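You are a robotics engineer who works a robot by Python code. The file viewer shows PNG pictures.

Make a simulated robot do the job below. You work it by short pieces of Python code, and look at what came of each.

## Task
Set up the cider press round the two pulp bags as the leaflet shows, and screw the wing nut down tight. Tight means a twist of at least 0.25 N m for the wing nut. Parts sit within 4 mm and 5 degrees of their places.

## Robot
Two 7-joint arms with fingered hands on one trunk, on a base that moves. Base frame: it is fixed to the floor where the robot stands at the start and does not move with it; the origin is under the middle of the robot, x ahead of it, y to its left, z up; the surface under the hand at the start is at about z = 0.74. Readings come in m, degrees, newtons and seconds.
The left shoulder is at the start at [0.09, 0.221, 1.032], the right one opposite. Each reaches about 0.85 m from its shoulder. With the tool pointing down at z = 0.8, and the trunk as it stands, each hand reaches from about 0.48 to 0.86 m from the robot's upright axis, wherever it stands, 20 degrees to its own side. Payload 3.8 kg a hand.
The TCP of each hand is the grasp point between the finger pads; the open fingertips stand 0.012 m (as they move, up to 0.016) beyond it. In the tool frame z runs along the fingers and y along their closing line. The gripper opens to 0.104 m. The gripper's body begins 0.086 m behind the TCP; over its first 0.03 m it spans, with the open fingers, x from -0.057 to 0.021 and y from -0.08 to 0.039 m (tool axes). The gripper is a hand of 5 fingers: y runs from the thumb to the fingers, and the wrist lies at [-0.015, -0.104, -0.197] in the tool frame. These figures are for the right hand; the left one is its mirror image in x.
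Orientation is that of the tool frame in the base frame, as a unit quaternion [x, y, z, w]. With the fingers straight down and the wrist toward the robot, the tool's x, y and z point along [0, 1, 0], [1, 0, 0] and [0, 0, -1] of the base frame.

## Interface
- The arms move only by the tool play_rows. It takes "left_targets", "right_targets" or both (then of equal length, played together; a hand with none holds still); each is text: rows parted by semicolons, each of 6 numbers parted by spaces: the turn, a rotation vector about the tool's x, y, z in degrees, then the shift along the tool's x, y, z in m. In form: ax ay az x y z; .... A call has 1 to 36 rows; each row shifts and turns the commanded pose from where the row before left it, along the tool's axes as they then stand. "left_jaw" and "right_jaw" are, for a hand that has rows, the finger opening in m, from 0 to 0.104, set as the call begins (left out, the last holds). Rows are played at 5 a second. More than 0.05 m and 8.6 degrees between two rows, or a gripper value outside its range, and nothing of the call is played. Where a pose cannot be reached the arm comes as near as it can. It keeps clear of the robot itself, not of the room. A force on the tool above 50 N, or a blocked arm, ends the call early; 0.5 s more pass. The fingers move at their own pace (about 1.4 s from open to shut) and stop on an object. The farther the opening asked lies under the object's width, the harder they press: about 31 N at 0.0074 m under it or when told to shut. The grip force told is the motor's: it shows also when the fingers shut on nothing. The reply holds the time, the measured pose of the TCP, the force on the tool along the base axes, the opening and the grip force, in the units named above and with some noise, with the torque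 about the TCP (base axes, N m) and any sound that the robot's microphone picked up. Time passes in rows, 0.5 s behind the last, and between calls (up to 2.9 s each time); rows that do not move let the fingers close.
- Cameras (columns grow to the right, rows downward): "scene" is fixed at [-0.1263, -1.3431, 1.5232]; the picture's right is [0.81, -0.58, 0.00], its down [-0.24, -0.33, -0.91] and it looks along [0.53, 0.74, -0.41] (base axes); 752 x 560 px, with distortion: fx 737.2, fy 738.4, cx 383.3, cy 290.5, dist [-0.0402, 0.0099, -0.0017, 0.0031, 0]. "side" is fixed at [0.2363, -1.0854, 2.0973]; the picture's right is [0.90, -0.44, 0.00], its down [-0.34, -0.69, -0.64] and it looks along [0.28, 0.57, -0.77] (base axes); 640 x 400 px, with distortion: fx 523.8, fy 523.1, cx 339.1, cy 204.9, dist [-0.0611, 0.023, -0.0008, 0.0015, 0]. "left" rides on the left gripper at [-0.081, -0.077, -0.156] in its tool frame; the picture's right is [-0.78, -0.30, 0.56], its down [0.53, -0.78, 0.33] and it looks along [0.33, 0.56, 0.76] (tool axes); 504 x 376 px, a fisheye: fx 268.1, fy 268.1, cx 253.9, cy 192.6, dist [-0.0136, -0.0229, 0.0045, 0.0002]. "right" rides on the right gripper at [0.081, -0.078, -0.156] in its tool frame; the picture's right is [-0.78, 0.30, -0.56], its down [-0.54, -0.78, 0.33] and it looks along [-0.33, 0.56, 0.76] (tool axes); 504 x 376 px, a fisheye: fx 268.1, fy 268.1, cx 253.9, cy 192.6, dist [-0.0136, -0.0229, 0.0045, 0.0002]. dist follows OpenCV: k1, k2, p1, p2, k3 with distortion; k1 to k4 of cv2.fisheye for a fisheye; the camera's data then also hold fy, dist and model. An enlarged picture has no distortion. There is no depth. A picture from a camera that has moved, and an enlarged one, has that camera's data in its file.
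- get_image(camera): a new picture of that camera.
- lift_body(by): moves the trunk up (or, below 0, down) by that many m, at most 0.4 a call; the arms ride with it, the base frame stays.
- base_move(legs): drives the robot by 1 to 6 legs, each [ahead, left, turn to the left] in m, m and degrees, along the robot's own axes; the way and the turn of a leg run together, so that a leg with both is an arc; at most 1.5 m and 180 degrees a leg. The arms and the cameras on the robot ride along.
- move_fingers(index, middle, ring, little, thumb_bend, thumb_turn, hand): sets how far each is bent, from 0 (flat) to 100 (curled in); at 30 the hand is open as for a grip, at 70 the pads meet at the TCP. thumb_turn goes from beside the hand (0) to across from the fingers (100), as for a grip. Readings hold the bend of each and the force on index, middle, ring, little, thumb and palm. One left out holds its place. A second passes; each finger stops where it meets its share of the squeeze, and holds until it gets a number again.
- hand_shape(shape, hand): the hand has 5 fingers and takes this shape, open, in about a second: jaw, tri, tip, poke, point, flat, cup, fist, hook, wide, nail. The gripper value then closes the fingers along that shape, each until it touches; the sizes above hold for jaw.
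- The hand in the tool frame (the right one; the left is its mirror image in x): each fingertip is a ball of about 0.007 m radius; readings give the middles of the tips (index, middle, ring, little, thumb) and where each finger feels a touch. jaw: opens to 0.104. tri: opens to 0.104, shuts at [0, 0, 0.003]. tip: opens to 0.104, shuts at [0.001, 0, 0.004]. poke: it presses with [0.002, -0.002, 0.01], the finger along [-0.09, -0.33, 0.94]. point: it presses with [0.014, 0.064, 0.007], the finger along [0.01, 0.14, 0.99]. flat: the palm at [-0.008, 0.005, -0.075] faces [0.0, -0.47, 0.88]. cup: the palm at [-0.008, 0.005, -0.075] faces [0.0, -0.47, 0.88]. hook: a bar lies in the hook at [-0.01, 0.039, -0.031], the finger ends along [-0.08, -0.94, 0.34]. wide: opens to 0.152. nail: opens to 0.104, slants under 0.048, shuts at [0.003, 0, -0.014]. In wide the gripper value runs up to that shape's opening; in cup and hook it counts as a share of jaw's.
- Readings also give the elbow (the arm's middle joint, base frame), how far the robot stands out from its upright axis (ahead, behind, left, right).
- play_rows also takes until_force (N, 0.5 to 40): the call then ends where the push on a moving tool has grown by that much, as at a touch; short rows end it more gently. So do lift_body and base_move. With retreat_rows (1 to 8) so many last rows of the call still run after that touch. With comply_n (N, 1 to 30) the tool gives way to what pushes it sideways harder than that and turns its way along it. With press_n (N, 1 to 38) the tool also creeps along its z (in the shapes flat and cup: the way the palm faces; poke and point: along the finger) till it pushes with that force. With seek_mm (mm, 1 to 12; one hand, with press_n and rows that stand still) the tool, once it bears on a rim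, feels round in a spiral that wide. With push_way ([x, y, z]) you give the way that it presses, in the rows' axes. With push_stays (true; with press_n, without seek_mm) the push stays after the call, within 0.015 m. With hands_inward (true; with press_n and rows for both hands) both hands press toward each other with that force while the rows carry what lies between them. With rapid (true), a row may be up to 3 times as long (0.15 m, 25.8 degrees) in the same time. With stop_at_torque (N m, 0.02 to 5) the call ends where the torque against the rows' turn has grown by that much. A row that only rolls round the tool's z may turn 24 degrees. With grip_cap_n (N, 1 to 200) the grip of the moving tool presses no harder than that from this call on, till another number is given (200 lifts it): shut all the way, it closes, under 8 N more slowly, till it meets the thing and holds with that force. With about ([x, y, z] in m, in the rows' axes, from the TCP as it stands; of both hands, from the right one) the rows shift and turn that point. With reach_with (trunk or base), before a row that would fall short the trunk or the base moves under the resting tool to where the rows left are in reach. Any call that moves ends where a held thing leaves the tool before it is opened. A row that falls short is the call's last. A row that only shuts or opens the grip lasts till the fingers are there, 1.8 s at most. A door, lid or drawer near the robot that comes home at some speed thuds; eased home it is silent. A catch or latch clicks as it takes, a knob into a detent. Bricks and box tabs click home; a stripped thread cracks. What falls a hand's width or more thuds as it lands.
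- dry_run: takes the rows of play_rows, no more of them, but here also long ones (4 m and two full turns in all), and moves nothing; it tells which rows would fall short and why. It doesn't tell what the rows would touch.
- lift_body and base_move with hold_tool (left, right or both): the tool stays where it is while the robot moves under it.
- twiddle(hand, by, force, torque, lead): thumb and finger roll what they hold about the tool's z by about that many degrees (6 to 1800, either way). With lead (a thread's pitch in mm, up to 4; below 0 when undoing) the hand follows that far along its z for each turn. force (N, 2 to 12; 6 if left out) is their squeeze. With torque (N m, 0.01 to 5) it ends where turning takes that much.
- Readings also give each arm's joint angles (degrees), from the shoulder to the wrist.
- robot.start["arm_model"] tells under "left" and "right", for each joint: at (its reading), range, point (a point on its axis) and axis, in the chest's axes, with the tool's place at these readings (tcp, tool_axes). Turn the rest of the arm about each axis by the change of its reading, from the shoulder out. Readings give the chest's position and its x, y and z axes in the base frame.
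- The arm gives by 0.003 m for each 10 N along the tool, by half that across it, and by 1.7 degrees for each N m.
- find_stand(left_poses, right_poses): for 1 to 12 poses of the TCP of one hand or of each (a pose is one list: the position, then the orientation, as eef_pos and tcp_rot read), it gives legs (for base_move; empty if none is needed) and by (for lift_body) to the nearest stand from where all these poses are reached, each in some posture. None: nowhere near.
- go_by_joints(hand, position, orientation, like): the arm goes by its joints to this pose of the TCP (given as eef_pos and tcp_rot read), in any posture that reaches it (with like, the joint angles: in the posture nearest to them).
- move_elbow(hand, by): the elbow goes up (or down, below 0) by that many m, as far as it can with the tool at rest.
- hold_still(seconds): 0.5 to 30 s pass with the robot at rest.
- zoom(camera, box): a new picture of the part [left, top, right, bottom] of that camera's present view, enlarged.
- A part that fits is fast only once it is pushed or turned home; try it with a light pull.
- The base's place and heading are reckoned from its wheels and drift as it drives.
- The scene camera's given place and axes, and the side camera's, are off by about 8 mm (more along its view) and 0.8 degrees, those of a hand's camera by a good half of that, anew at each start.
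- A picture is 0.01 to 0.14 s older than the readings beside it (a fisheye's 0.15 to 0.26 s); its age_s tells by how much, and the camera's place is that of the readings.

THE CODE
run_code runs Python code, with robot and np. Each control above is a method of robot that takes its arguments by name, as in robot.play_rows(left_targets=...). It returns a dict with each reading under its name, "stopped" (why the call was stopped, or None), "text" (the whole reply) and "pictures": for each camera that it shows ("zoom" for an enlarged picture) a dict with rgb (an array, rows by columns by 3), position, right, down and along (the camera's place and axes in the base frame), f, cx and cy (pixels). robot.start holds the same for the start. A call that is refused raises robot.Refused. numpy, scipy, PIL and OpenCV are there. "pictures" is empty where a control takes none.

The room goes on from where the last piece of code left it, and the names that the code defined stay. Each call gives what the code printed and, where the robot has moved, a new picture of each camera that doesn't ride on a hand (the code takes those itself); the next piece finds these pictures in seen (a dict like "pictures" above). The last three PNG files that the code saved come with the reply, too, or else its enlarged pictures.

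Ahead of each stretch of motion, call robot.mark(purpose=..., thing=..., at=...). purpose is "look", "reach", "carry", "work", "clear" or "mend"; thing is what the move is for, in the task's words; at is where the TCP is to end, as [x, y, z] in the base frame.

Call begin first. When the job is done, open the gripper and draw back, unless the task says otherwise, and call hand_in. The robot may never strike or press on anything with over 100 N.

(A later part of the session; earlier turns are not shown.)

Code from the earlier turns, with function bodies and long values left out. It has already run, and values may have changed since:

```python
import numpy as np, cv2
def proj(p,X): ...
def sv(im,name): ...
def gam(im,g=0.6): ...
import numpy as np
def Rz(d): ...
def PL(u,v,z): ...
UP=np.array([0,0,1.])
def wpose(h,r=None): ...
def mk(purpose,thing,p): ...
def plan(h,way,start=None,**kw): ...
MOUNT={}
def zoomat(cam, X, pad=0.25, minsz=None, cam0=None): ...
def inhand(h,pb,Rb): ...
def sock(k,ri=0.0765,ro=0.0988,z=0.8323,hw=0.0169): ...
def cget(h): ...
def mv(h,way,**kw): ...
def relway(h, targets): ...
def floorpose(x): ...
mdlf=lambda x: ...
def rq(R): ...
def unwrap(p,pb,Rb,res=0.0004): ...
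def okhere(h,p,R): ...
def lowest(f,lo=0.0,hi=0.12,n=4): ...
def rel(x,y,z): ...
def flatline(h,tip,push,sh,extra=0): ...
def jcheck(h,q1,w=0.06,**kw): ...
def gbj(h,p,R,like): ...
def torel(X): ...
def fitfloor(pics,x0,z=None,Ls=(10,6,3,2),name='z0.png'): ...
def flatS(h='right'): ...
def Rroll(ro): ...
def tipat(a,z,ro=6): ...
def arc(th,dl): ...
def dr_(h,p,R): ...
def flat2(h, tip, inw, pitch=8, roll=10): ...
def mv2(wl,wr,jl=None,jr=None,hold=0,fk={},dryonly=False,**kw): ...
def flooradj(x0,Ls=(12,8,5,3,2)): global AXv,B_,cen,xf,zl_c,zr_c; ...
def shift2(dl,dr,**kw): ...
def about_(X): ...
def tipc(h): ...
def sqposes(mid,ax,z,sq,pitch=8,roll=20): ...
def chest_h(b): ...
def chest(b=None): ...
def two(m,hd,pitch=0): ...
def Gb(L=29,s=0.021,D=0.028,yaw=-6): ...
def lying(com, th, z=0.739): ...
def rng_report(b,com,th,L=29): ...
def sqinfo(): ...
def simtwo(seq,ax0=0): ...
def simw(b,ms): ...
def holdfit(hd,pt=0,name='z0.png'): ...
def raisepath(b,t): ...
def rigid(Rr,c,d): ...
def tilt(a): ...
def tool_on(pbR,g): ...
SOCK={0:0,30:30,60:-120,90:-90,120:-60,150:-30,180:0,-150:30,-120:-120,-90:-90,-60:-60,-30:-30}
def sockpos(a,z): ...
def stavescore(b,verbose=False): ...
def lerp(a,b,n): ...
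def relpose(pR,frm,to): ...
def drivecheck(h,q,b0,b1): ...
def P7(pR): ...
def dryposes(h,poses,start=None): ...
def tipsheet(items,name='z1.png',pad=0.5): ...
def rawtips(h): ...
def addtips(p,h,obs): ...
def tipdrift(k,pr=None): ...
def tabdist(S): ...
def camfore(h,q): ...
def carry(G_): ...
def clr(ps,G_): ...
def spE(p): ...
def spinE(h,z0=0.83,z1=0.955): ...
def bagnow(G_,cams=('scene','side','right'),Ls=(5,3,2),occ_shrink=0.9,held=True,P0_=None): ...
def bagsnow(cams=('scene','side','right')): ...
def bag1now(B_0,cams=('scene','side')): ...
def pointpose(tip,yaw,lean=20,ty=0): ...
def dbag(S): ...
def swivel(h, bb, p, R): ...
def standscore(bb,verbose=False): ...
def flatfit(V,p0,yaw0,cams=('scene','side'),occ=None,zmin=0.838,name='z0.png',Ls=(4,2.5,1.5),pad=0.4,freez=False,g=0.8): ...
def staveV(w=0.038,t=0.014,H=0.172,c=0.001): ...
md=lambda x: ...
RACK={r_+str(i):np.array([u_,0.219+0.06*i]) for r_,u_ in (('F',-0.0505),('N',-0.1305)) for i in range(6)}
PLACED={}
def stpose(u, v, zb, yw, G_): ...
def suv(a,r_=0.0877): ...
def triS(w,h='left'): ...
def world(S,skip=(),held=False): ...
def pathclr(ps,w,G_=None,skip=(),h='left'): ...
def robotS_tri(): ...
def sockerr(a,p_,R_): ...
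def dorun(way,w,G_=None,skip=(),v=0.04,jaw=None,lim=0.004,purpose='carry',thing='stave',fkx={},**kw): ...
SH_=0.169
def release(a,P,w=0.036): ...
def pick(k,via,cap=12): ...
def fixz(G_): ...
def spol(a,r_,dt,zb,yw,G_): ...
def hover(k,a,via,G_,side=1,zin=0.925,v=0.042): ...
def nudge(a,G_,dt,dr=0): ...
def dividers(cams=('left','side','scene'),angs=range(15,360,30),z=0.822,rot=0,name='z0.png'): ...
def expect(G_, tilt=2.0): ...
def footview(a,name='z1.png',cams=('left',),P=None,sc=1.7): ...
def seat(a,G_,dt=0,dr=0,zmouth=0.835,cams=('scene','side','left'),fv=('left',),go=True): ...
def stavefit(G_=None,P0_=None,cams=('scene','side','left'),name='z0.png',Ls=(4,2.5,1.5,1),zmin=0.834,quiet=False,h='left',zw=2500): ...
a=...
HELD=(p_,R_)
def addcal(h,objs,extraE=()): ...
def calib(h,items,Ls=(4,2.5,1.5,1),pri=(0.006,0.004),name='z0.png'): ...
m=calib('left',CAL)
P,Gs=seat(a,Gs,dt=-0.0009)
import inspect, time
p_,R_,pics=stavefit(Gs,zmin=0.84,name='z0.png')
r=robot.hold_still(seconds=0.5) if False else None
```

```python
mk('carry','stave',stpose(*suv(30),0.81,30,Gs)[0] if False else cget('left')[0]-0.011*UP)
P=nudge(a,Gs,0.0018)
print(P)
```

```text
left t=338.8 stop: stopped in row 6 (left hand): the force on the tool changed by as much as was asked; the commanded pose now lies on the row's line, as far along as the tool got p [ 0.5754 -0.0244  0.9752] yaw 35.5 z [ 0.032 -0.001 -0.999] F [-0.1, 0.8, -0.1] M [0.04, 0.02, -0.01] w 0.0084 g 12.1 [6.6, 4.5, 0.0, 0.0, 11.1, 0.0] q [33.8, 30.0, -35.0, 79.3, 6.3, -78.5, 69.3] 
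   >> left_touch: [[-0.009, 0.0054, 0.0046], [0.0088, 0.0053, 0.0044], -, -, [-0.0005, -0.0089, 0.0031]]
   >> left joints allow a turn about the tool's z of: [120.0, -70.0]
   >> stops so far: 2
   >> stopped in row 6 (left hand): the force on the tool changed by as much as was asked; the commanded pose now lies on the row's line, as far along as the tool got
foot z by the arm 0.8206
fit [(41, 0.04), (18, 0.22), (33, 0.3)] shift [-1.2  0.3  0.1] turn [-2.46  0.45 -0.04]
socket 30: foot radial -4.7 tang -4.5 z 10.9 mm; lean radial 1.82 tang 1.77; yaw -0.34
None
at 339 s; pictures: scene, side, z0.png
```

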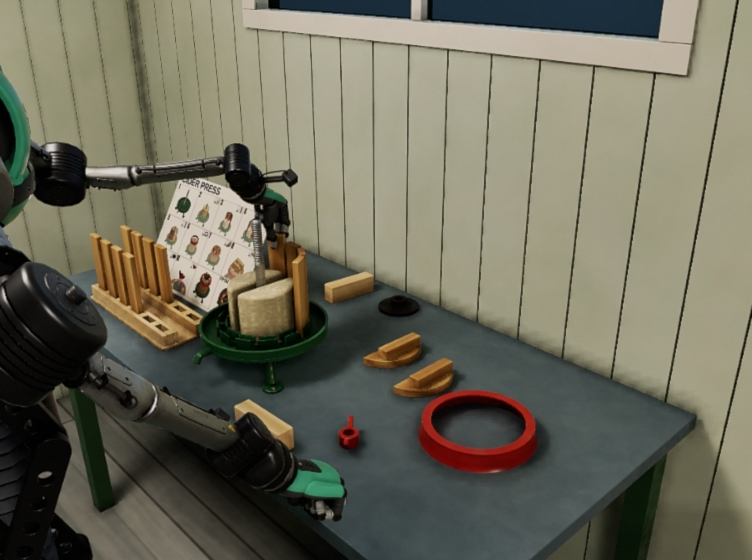

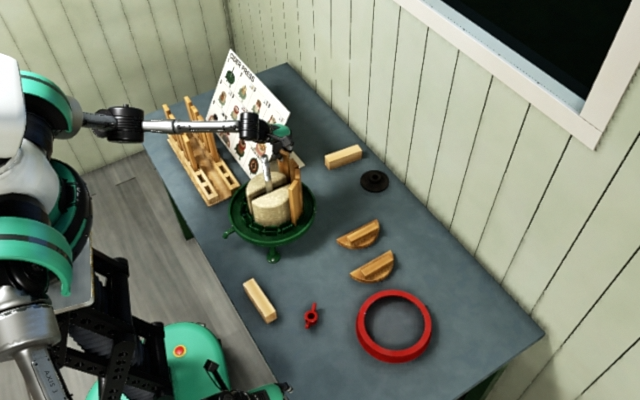

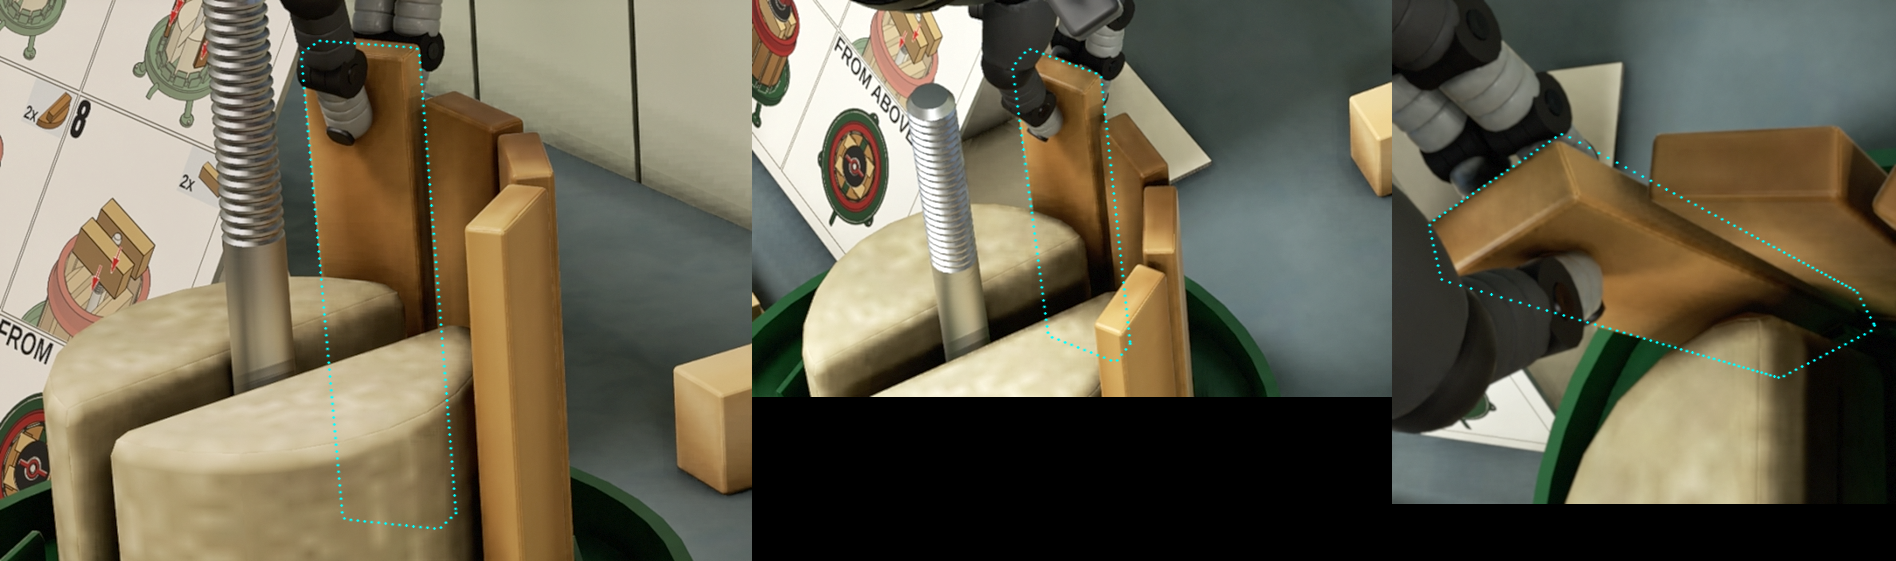

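```python
def edgeview(a,P,cam='left',zr=(0.825,0.87),sc=2.0,name='z1.png',others=(),pad=0.15,g=0.4):
    X=np.array([sockpos(a,z_)+Rz(6.7+a)@[x_,y_,0] for z_ in zr for x_ in (-0.008,0.008) for y_ in (-0.03,0.03)])
    p=zoomat(cam,X,pad=pad); im=cv2.resize(np.ascontiguousarray(gam(p['rgb'],g)),None,fx=sc,fy=sc,interpolation=cv2.INTER_CUBIC)
    def dots(Xs,col):
        for u in proj(p,Xs): cv2.circle(im,(int(round((u[0]+0.5)*sc-0.5)),int(round((u[1]+0.5)*sc-0.5))),1,col,-1)
    for PP,col in [(P,(255,255,0))]+[(o,(0,255,255)) for o in others]:
        dots(np.array([PP[0]+PP[1]@[x_,y_,z_] for x_ in (-0.007,0.007) for y_ in (-0.0186,0.0186) for z_ in np.linspace(-SH_,0,35)]),col)
    sv(im,name); return p
pa,Ra_=wpose('left'); Parm=(pa+Ra_@Gs[0],Ra_@Gs[1]); sockerr(a,*Parm)
ideal=lambda a,dz=0:(sockpos(a,0.81+SH_+dz),Rz(6.7+a))
pe=edgeview(a,ideal(30,0.011),others=[ideal(0)],zr=(0.825,0.9))
pe=edgeview(a,ideal(30,0.011),others=[ideal(0)],zr=(0.87,0.99),cam='scene',name='z2.png',sc=1.6,g=0.6)
pe=edgeview(a,ideal(30,0.011),others=[ideal(0)],zr=(0.87,0.99),cam='side',name='z3.png',sc=2,g=0.6)
```

```text
socket 30: foot radial 1.5 tang -0.4 z 10.6 mm; lean radial -0.01 tang 0.07; yaw -0.26
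at 339 s; pictures: z1.png, z2.png, z3.png
```

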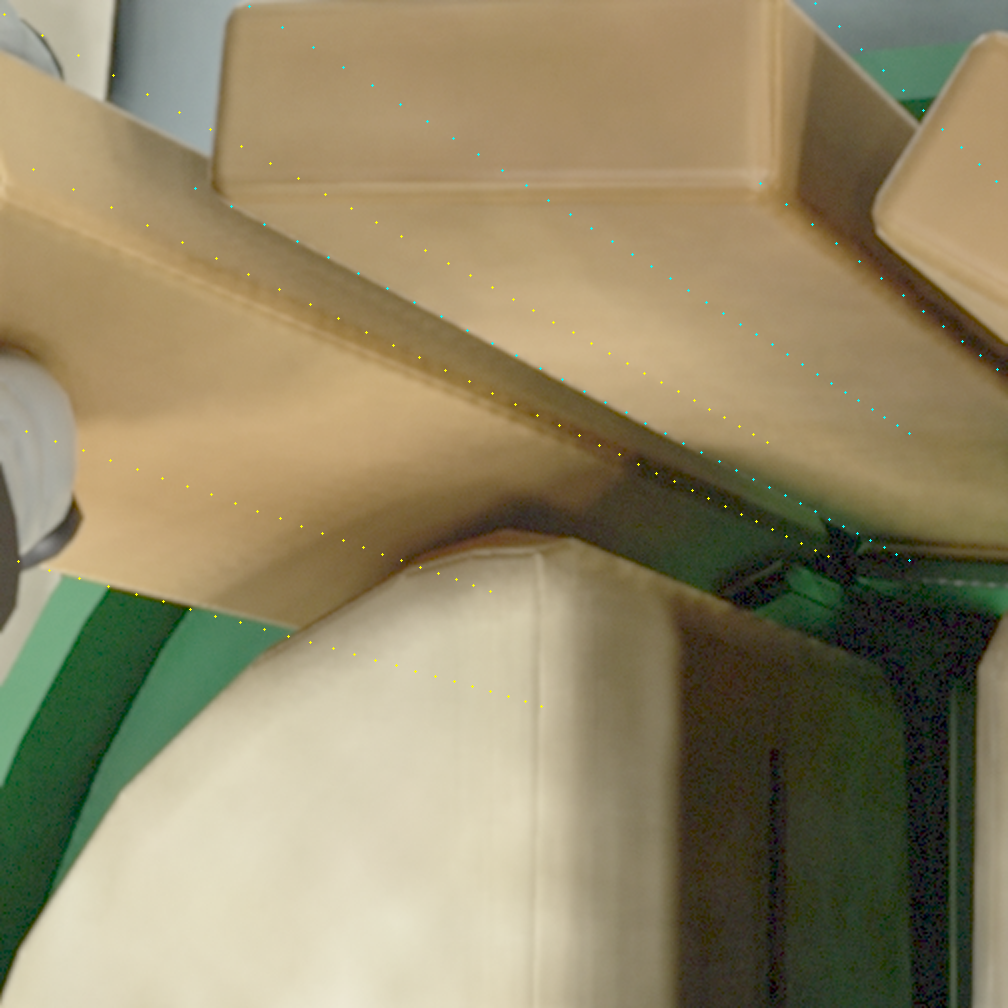

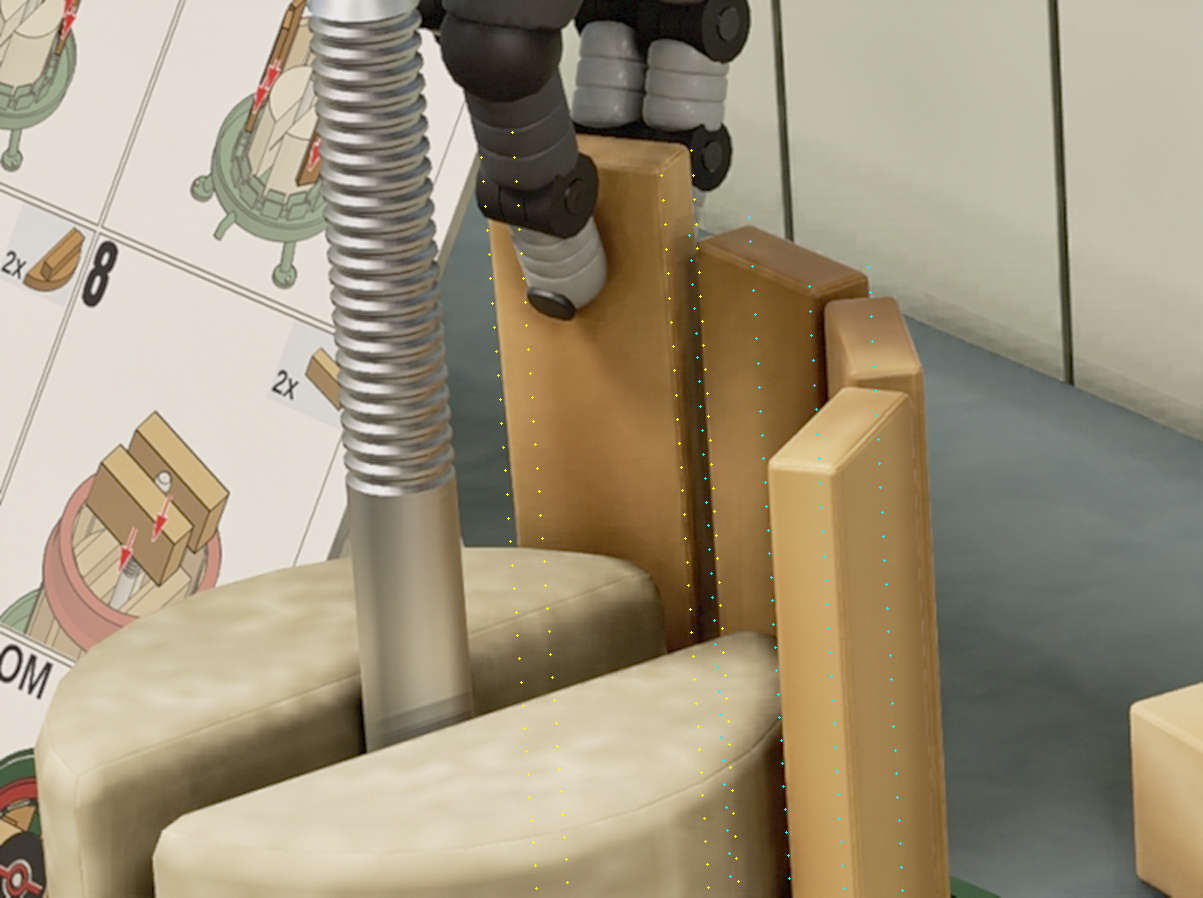

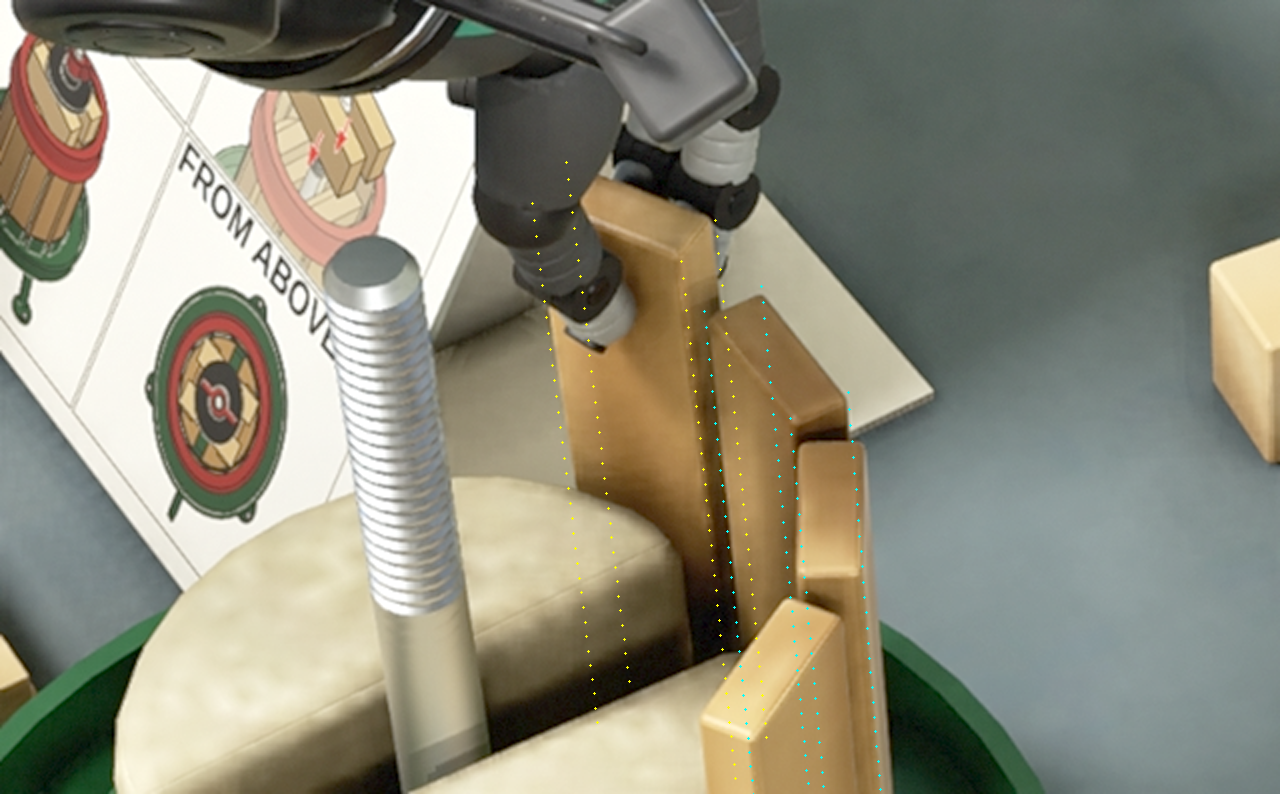

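```python
def avgzoom(cam,X,n=12,pad=0.1):
    ps=[zoomat(cam,X,pad=pad) for i in range(n)]
    p=dict(ps[0]); p['rgb']=np.mean([q['rgb'].astype(float) for q in ps],0); return p
Xc=np.array([PL(r_*np.cos(np.radians(15)),r_*np.sin(np.radians(15)),z_)+d_ for r_ in (0.075,0.1) for z_ in (0.815,0.84) for d_ in ([0,0.008,0],[0,-0.008,0])])
p=avgzoom('left',Xc,n=16)
im=p['rgb']; print(im.shape, im.min(), np.percentile(im,[5,25,50,75]))
g=np.clip(im/60,0,1)**0.6*255; sc=2
g=cv2.resize(g.astype(np.uint8),None,fx=sc,fy=sc,interpolation=cv2.INTER_CUBIC); g0=g.copy()
def dots(im,Xs,col):
    for u in proj(p,Xs): cv2.circle(im,(int(round((u[0]+0.5)*sc-0.5)),int(round((u[1]+0.5)*sc-0.5))),2,col,-1)
PP=ideal(30,0.012)
dots(g,np.array([PP[0]+PP[1]@[x_,y_,z_] for x_ in (-0.007,) for y_ in (-0.0186,) for z_ in np.linspace(-SH_,-SH_+0.04,11)]),(255,255,0))
dots(g,np.array([PP[0]+PP[1]@[x_,-0.0186,-SH_] for x_ in np.linspace(-0.007,0.007,8)]),(255,128,0))
PP=ideal(0)
dots(g,np.array([PP[0]+PP[1]@[x_,y_,z_] for x_ in (-0.007,) for y_ in (0.0186,) for z_ in np.linspace(-SH_,-SH_+0.052,14)]),(0,255,255))
dots(g,sock(1)[:,:3],(255,0,255)); dots(g,sock(0)[:,:3],(255,0,255))
sv(np.hstack([g0,g])[:,:2000],'z1.png')
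```

```text
(504, 504, 3) 0.0 [ 1.0625  5.8125 31.75   70.3125]
at 339 s; pictures: z1.png
```

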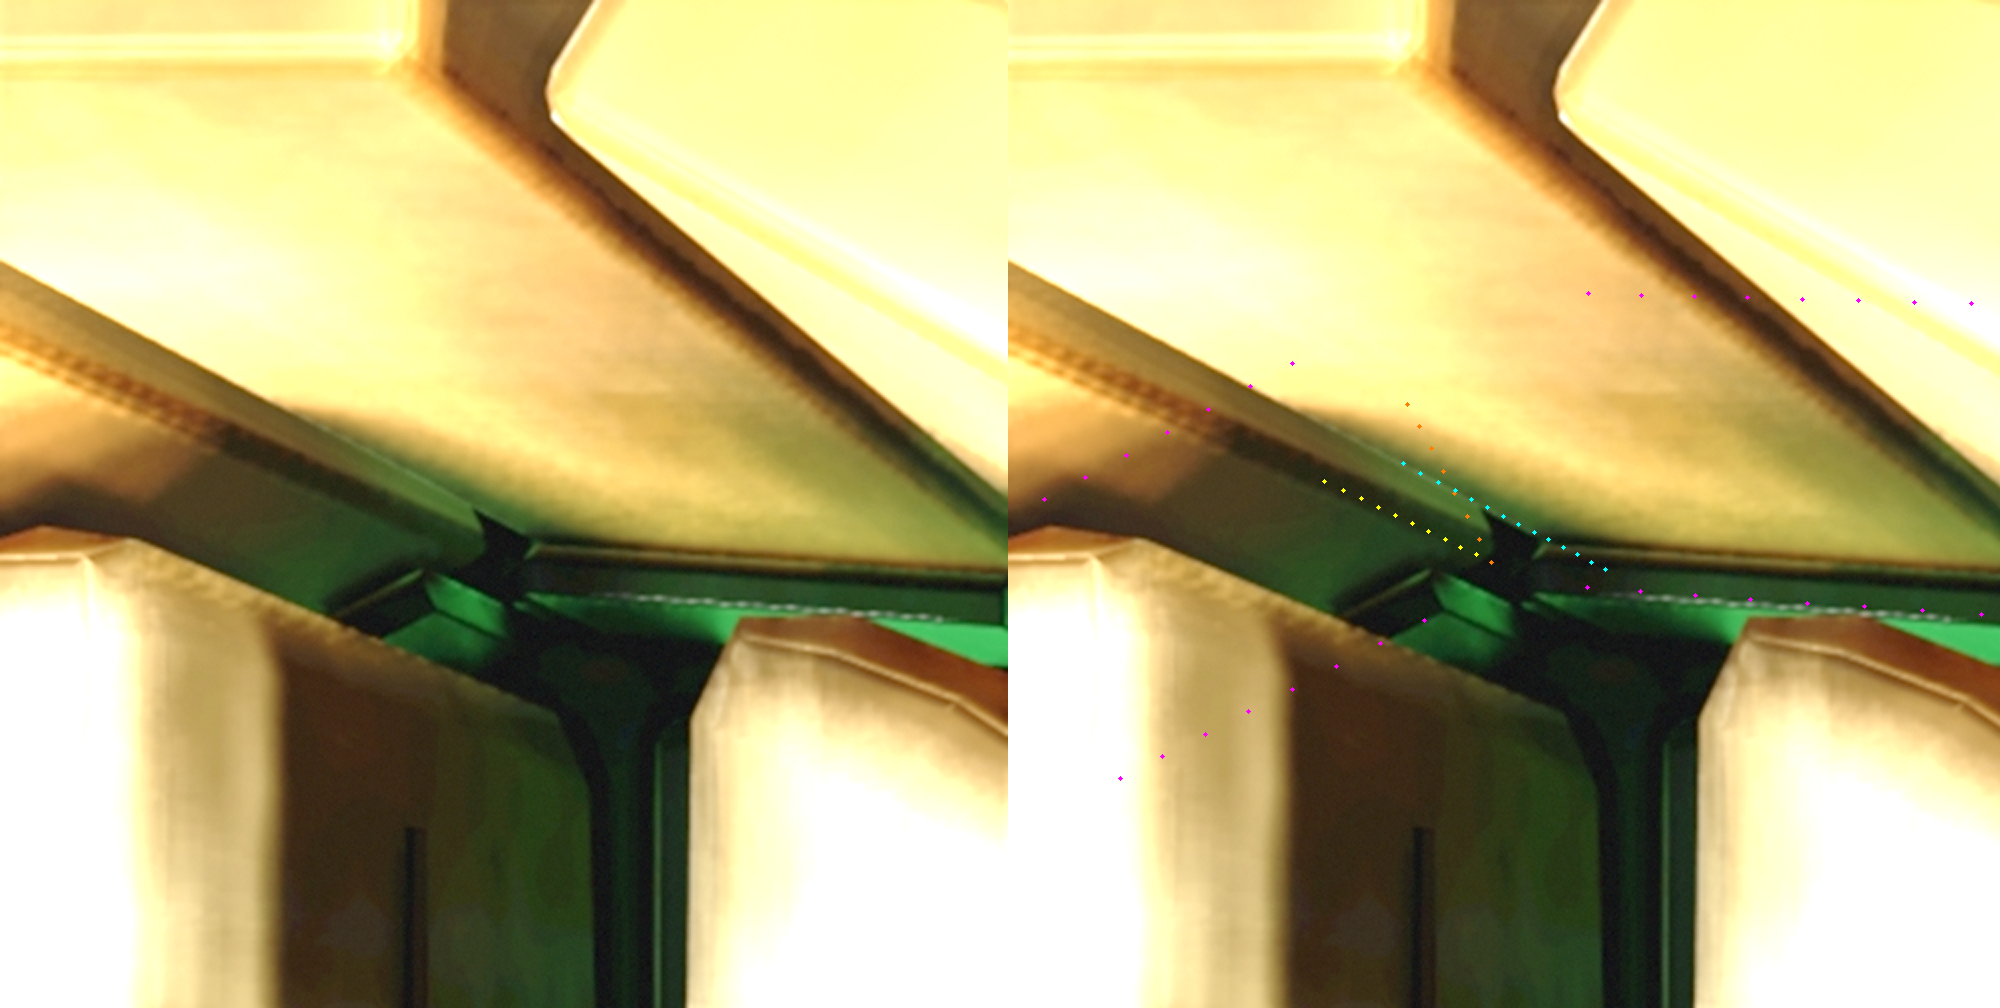

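```python
def nudge(a,G_,dt,dr=0,up=0.004):
    p_,R_=cget('left'); Ra=Rz(6.7+a); d=Ra@[dr,dt,0]; zf=(lambda p,R: (p+R@G_[0])[2]-SH_)(*wpose('left'))
    mk('carry','stave',p_+d+UP*(0.81-zf))
    r=mv('left',[(p_+up*UP+0.3*d,R_,0.002),(p_+0.8*up*UP+d,R_,0.001),(p_+d+UP*(0.8075-zf),R_)],fk=dict(v=0.005,sig=0.2),until_force=4.0,quiet=True)
    zf=(lambda p,R: (p+R@G_[0])[2]-SH_)(*wpose('left')); print(r['left_contact_force'],'foot z by the arm %.4f'%zf)
    p_,R_,pics=stavefit(G_,zmin=0.84); e,t,y_=sockerr(a,p_,R_); return ((p_,R_) if zf<0.8125 else None)
P=nudge(a,Gs,0.0023); print(P)
```

```text
[-0.1, 0.7, 0.3] foot z by the arm 0.8078
fit [(57, 0.08), (10, 0.21), (26, 0.18)] shift [-0.1 -0.1  0. ] turn [-1.52  0.31  0.06]
socket 30: foot radial -4.0 tang -0.6 z -2.1 mm; lean radial 1.10 tang 1.21; yaw -0.21
(array([ 0.5708, -0.0225,  0.9768]), array([[ 0.8038, -0.5949,  0.0027],
       [ 0.5946,  0.8035,  0.0284],
       [-0.0191, -0.0212,  0.9996]]))
at 341 s; pictures: scene, side, z0.png
```

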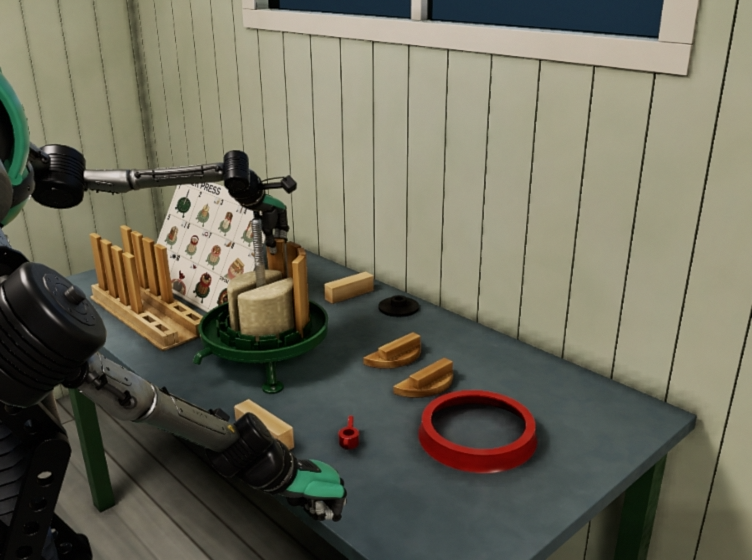

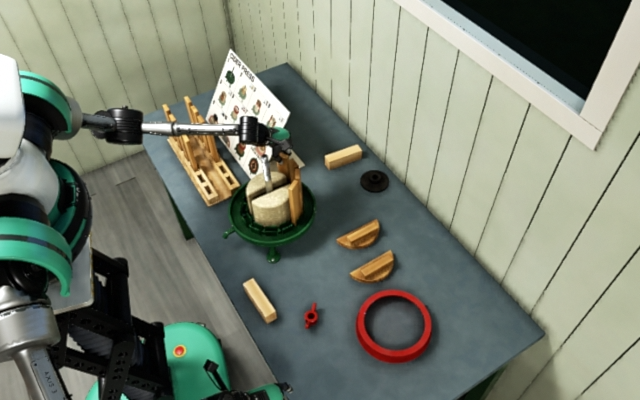

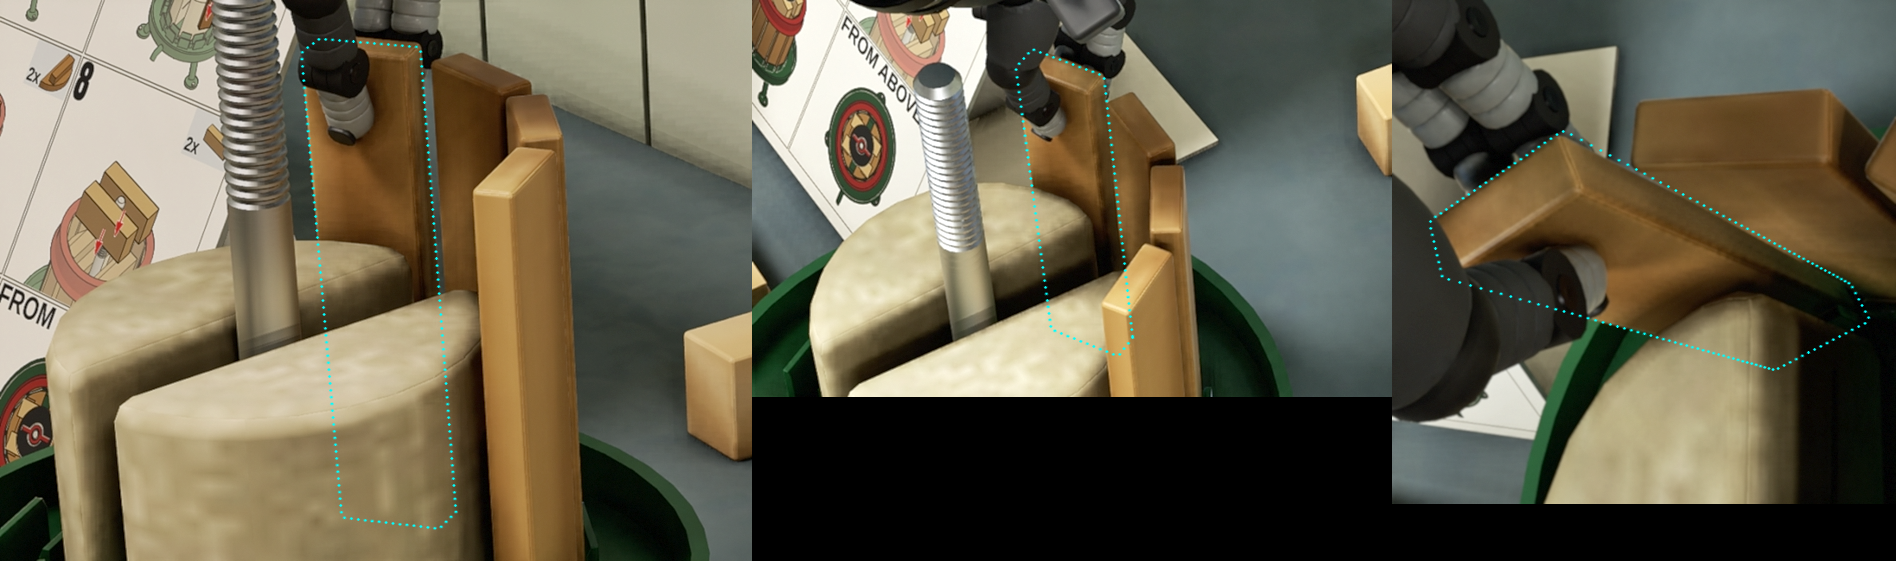

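```python
print(RACK)
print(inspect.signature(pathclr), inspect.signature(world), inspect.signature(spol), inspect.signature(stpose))
if release(a,ideal(30)):
    k='F2'; Gs=pick(k,via=[((0.06,0.10,1.035),0.3),((-0.02,0.27,1.0),0.7)])
    print(Gs)
```

```text
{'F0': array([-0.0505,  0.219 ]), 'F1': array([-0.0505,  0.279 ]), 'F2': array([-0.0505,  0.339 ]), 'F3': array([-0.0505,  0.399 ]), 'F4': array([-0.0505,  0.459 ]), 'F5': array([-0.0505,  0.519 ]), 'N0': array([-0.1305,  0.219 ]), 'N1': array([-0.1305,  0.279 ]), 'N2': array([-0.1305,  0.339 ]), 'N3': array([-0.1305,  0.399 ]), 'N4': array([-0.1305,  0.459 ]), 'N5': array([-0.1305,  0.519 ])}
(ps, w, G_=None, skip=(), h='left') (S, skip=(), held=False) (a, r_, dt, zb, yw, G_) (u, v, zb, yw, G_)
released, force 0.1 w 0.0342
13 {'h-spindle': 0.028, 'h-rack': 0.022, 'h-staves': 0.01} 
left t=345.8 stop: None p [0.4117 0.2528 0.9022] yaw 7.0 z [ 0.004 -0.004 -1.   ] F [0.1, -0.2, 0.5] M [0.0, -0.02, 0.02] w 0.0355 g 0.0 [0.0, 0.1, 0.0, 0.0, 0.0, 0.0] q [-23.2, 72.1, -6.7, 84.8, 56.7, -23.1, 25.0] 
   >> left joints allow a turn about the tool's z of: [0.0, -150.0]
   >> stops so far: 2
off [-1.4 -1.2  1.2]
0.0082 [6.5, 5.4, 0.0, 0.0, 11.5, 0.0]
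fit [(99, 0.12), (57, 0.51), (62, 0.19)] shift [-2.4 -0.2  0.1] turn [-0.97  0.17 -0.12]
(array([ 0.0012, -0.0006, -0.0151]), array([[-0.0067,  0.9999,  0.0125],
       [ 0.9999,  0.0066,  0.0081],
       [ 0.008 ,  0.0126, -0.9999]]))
at 348 s; pictures: scene, side, z1.png
```

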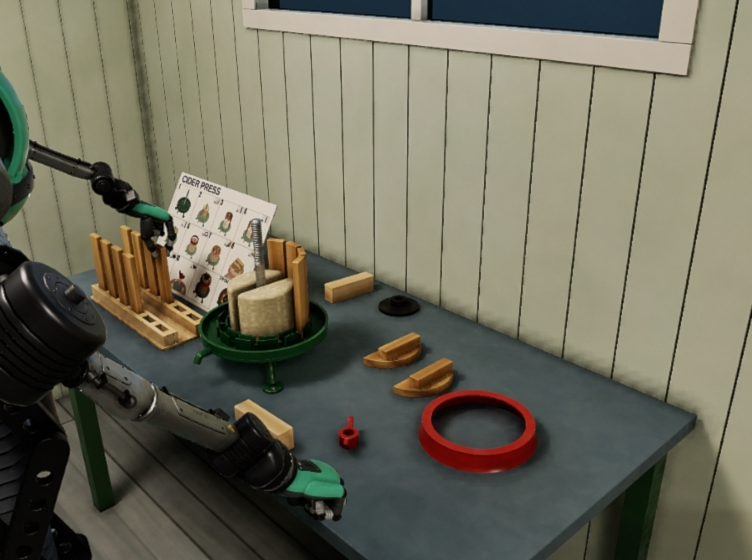

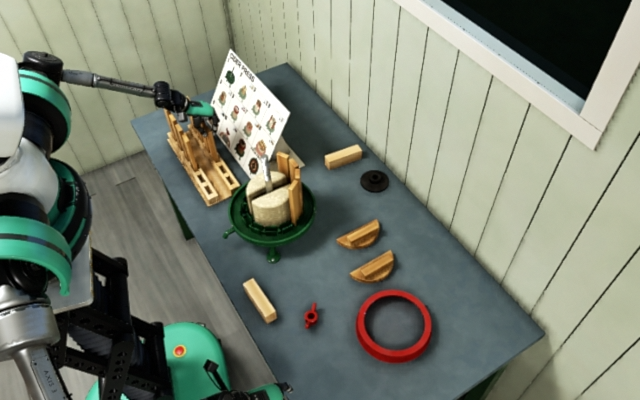

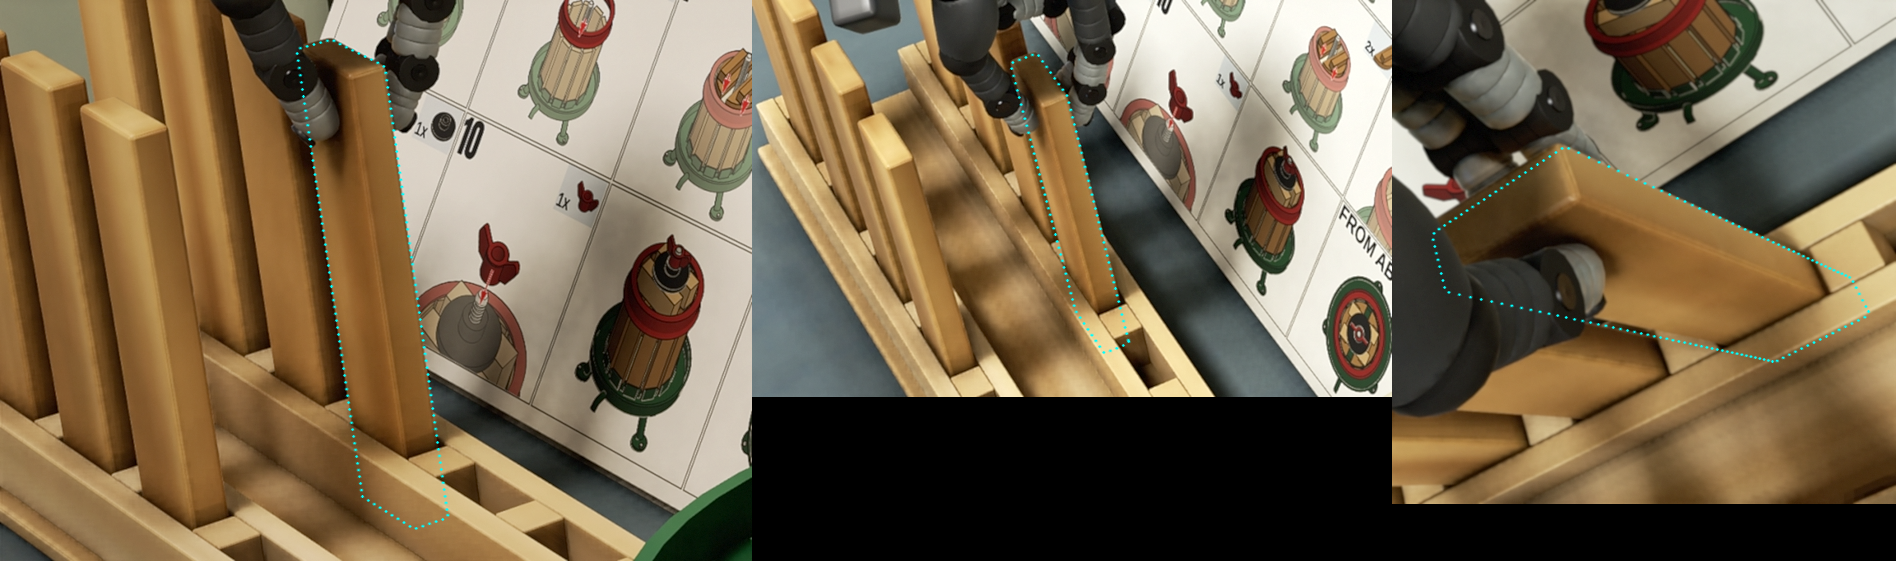

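```python
SOCK[60]=60; a=60
G1=hover(k,a,[(-0.045,0.25,0.84,0.15),(-0.01,0.15,0.875,0.65)],expect(fixz(Gs),1.0),side=1,zin=0.885)
if G1 is not None: Gs=G1
```

```text
14 {'h-rack': 0.027, 'h-staves': 0.02, 's-base': 0.008, 's-bag1': 0.008, 's-rack': 0.023, 's-staves': 0.008} 
left t=350.8 stop: None p [0.5369 0.0056 0.9908] yaw 66.9 z [-0.006  0.024 -1.   ] F [-0.3, 0.2, -1.0] M [-0.03, 0.01, 0.0] w 0.0082 g 12.0 [6.8, 5.1, 0.0, 0.0, 11.9, 0.1] q [35.5, 26.2, -32.6, 78.1, 0.0, -101.2, 90.4] 
   >> left_touch: [[-0.008, 0.0069, 0.0036], [0.0084, 0.0065, 0.0037], -, -, [0.0012, -0.0069, 0.0029]]
   >> left joints allow a turn about the tool's z of: [170.0, -60.0]
   >> stops so far: 2
fit [(46, 0.1), (32, 0.48), (42, 0.21)] shift [0.2 4.8 0.1] turn [-0.42  1.26 -0.04]
socket 60: foot radial 2.9 tang 7.5 z 27.1 mm; lean radial 0.76 tang -1.14; yaw -0.22
at 351 s; pictures: scene, side, z0.png
```

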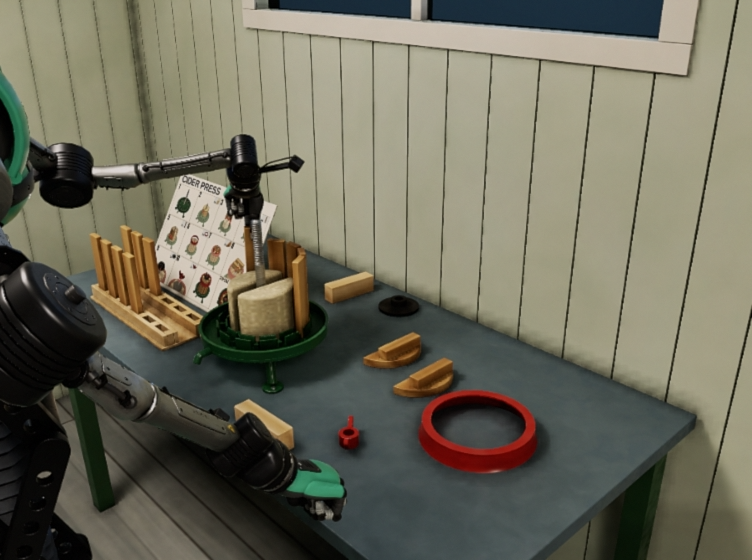

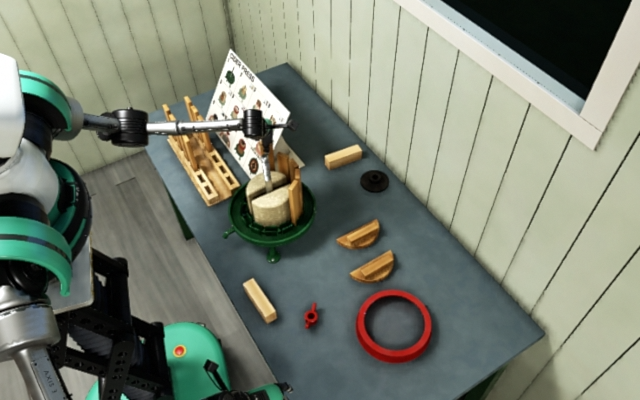

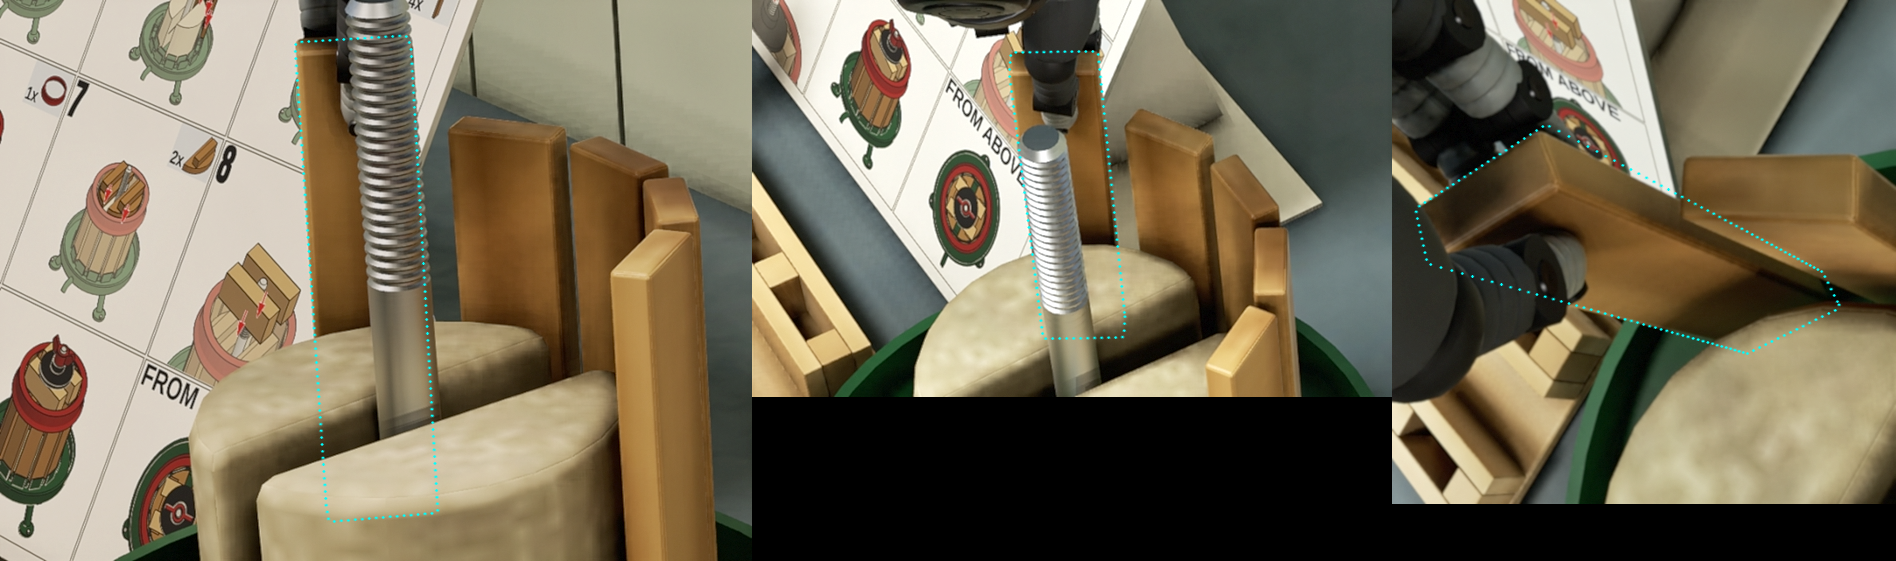

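```python
def cornerview(a,s_,P,name='z1.png',cam='left',n=10,top=60,sc=1.6,nb=None):
    b=a+15*s_
    Xc=np.array([PL(r_*np.cos(np.radians(b)),r_*np.sin(np.radians(b)),z_)+Rz(6.7+b)@d_ for r_ in (0.072,0.102) for z_ in (0.815,0.845) for d_ in ([0,0.018,0],[0,-0.018,0])])
    p=avgzoom(cam,Xc,n=n); g=np.clip(p['rgb']/top,0,1)**0.6*255
    g=cv2.resize(g.astype(np.uint8),None,fx=sc,fy=sc,interpolation=cv2.INTER_CUBIC); g0=g.copy()
    def dots(Xs,col):
        for u in proj(p,Xs): cv2.circle(g,(int(round((u[0]+0.5)*sc-0.5)),int(round((u[1]+0.5)*sc-0.5))),2,col,-1)
    sg=s_*np.sign(P[1][:,1]@Rz(6.7+a)[:,1])
    dots(np.array([P[0]+P[1]@[x_,sg*0.0186,z_] for x_ in (-0.007,0.007) for z_ in np.linspace(-SH_,-SH_+0.04,11)]),(255,255,0))
    dots(np.array([P[0]+P[1]@[x_,sg*0.0186,-SH_] for x_ in np.linspace(-0.007,0.007,8)]),(255,128,0))
    if nb is not None: dots(np.array([nb[0]+nb[1]@[x_,-s_*0.0186,z_] for x_ in (-0.007,0.007) for z_ in np.linspace(-SH_+0.012,-SH_+0.052,11)]),(0,255,255))
    dots(sock(a//30)[:,:3],(255,0,255)); dots(sock(a//30+s_)[:,:3],(255,0,255))
    sv(np.hstack([g0,g])[:,:2000],name); return p
q=stavefit(P0_=ideal(30),zmin=0.84,name='z3.png',quiet=True); sockerr(30,*q[:2])
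P,Gs=seat(a,Gs,dt=0.0003,go=False)
pa,Ra_=wpose('left'); cornerview(a,-1,(pa+Ra_@Gs[0],Ra_@Gs[1]),nb=ideal(30));
```

```text
socket 30: foot radial -0.8 tang 0.7 z 0.1 mm; lean radial -0.30 tang -0.24; yaw -0.21
fit [(41, 0.09), (29, 0.31), (34, 0.2)] shift [-1.2 -3.1  0. ] turn [ 0.64 -0.13  0.02]
socket 60: foot radial -0.9 tang -0.2 z 27.3 mm; lean radial -0.60 tang -0.01; yaw 0.25
NOT INSERTED
at 352 s; pictures: scene, side, z3.png, z2.png, z1.png
```

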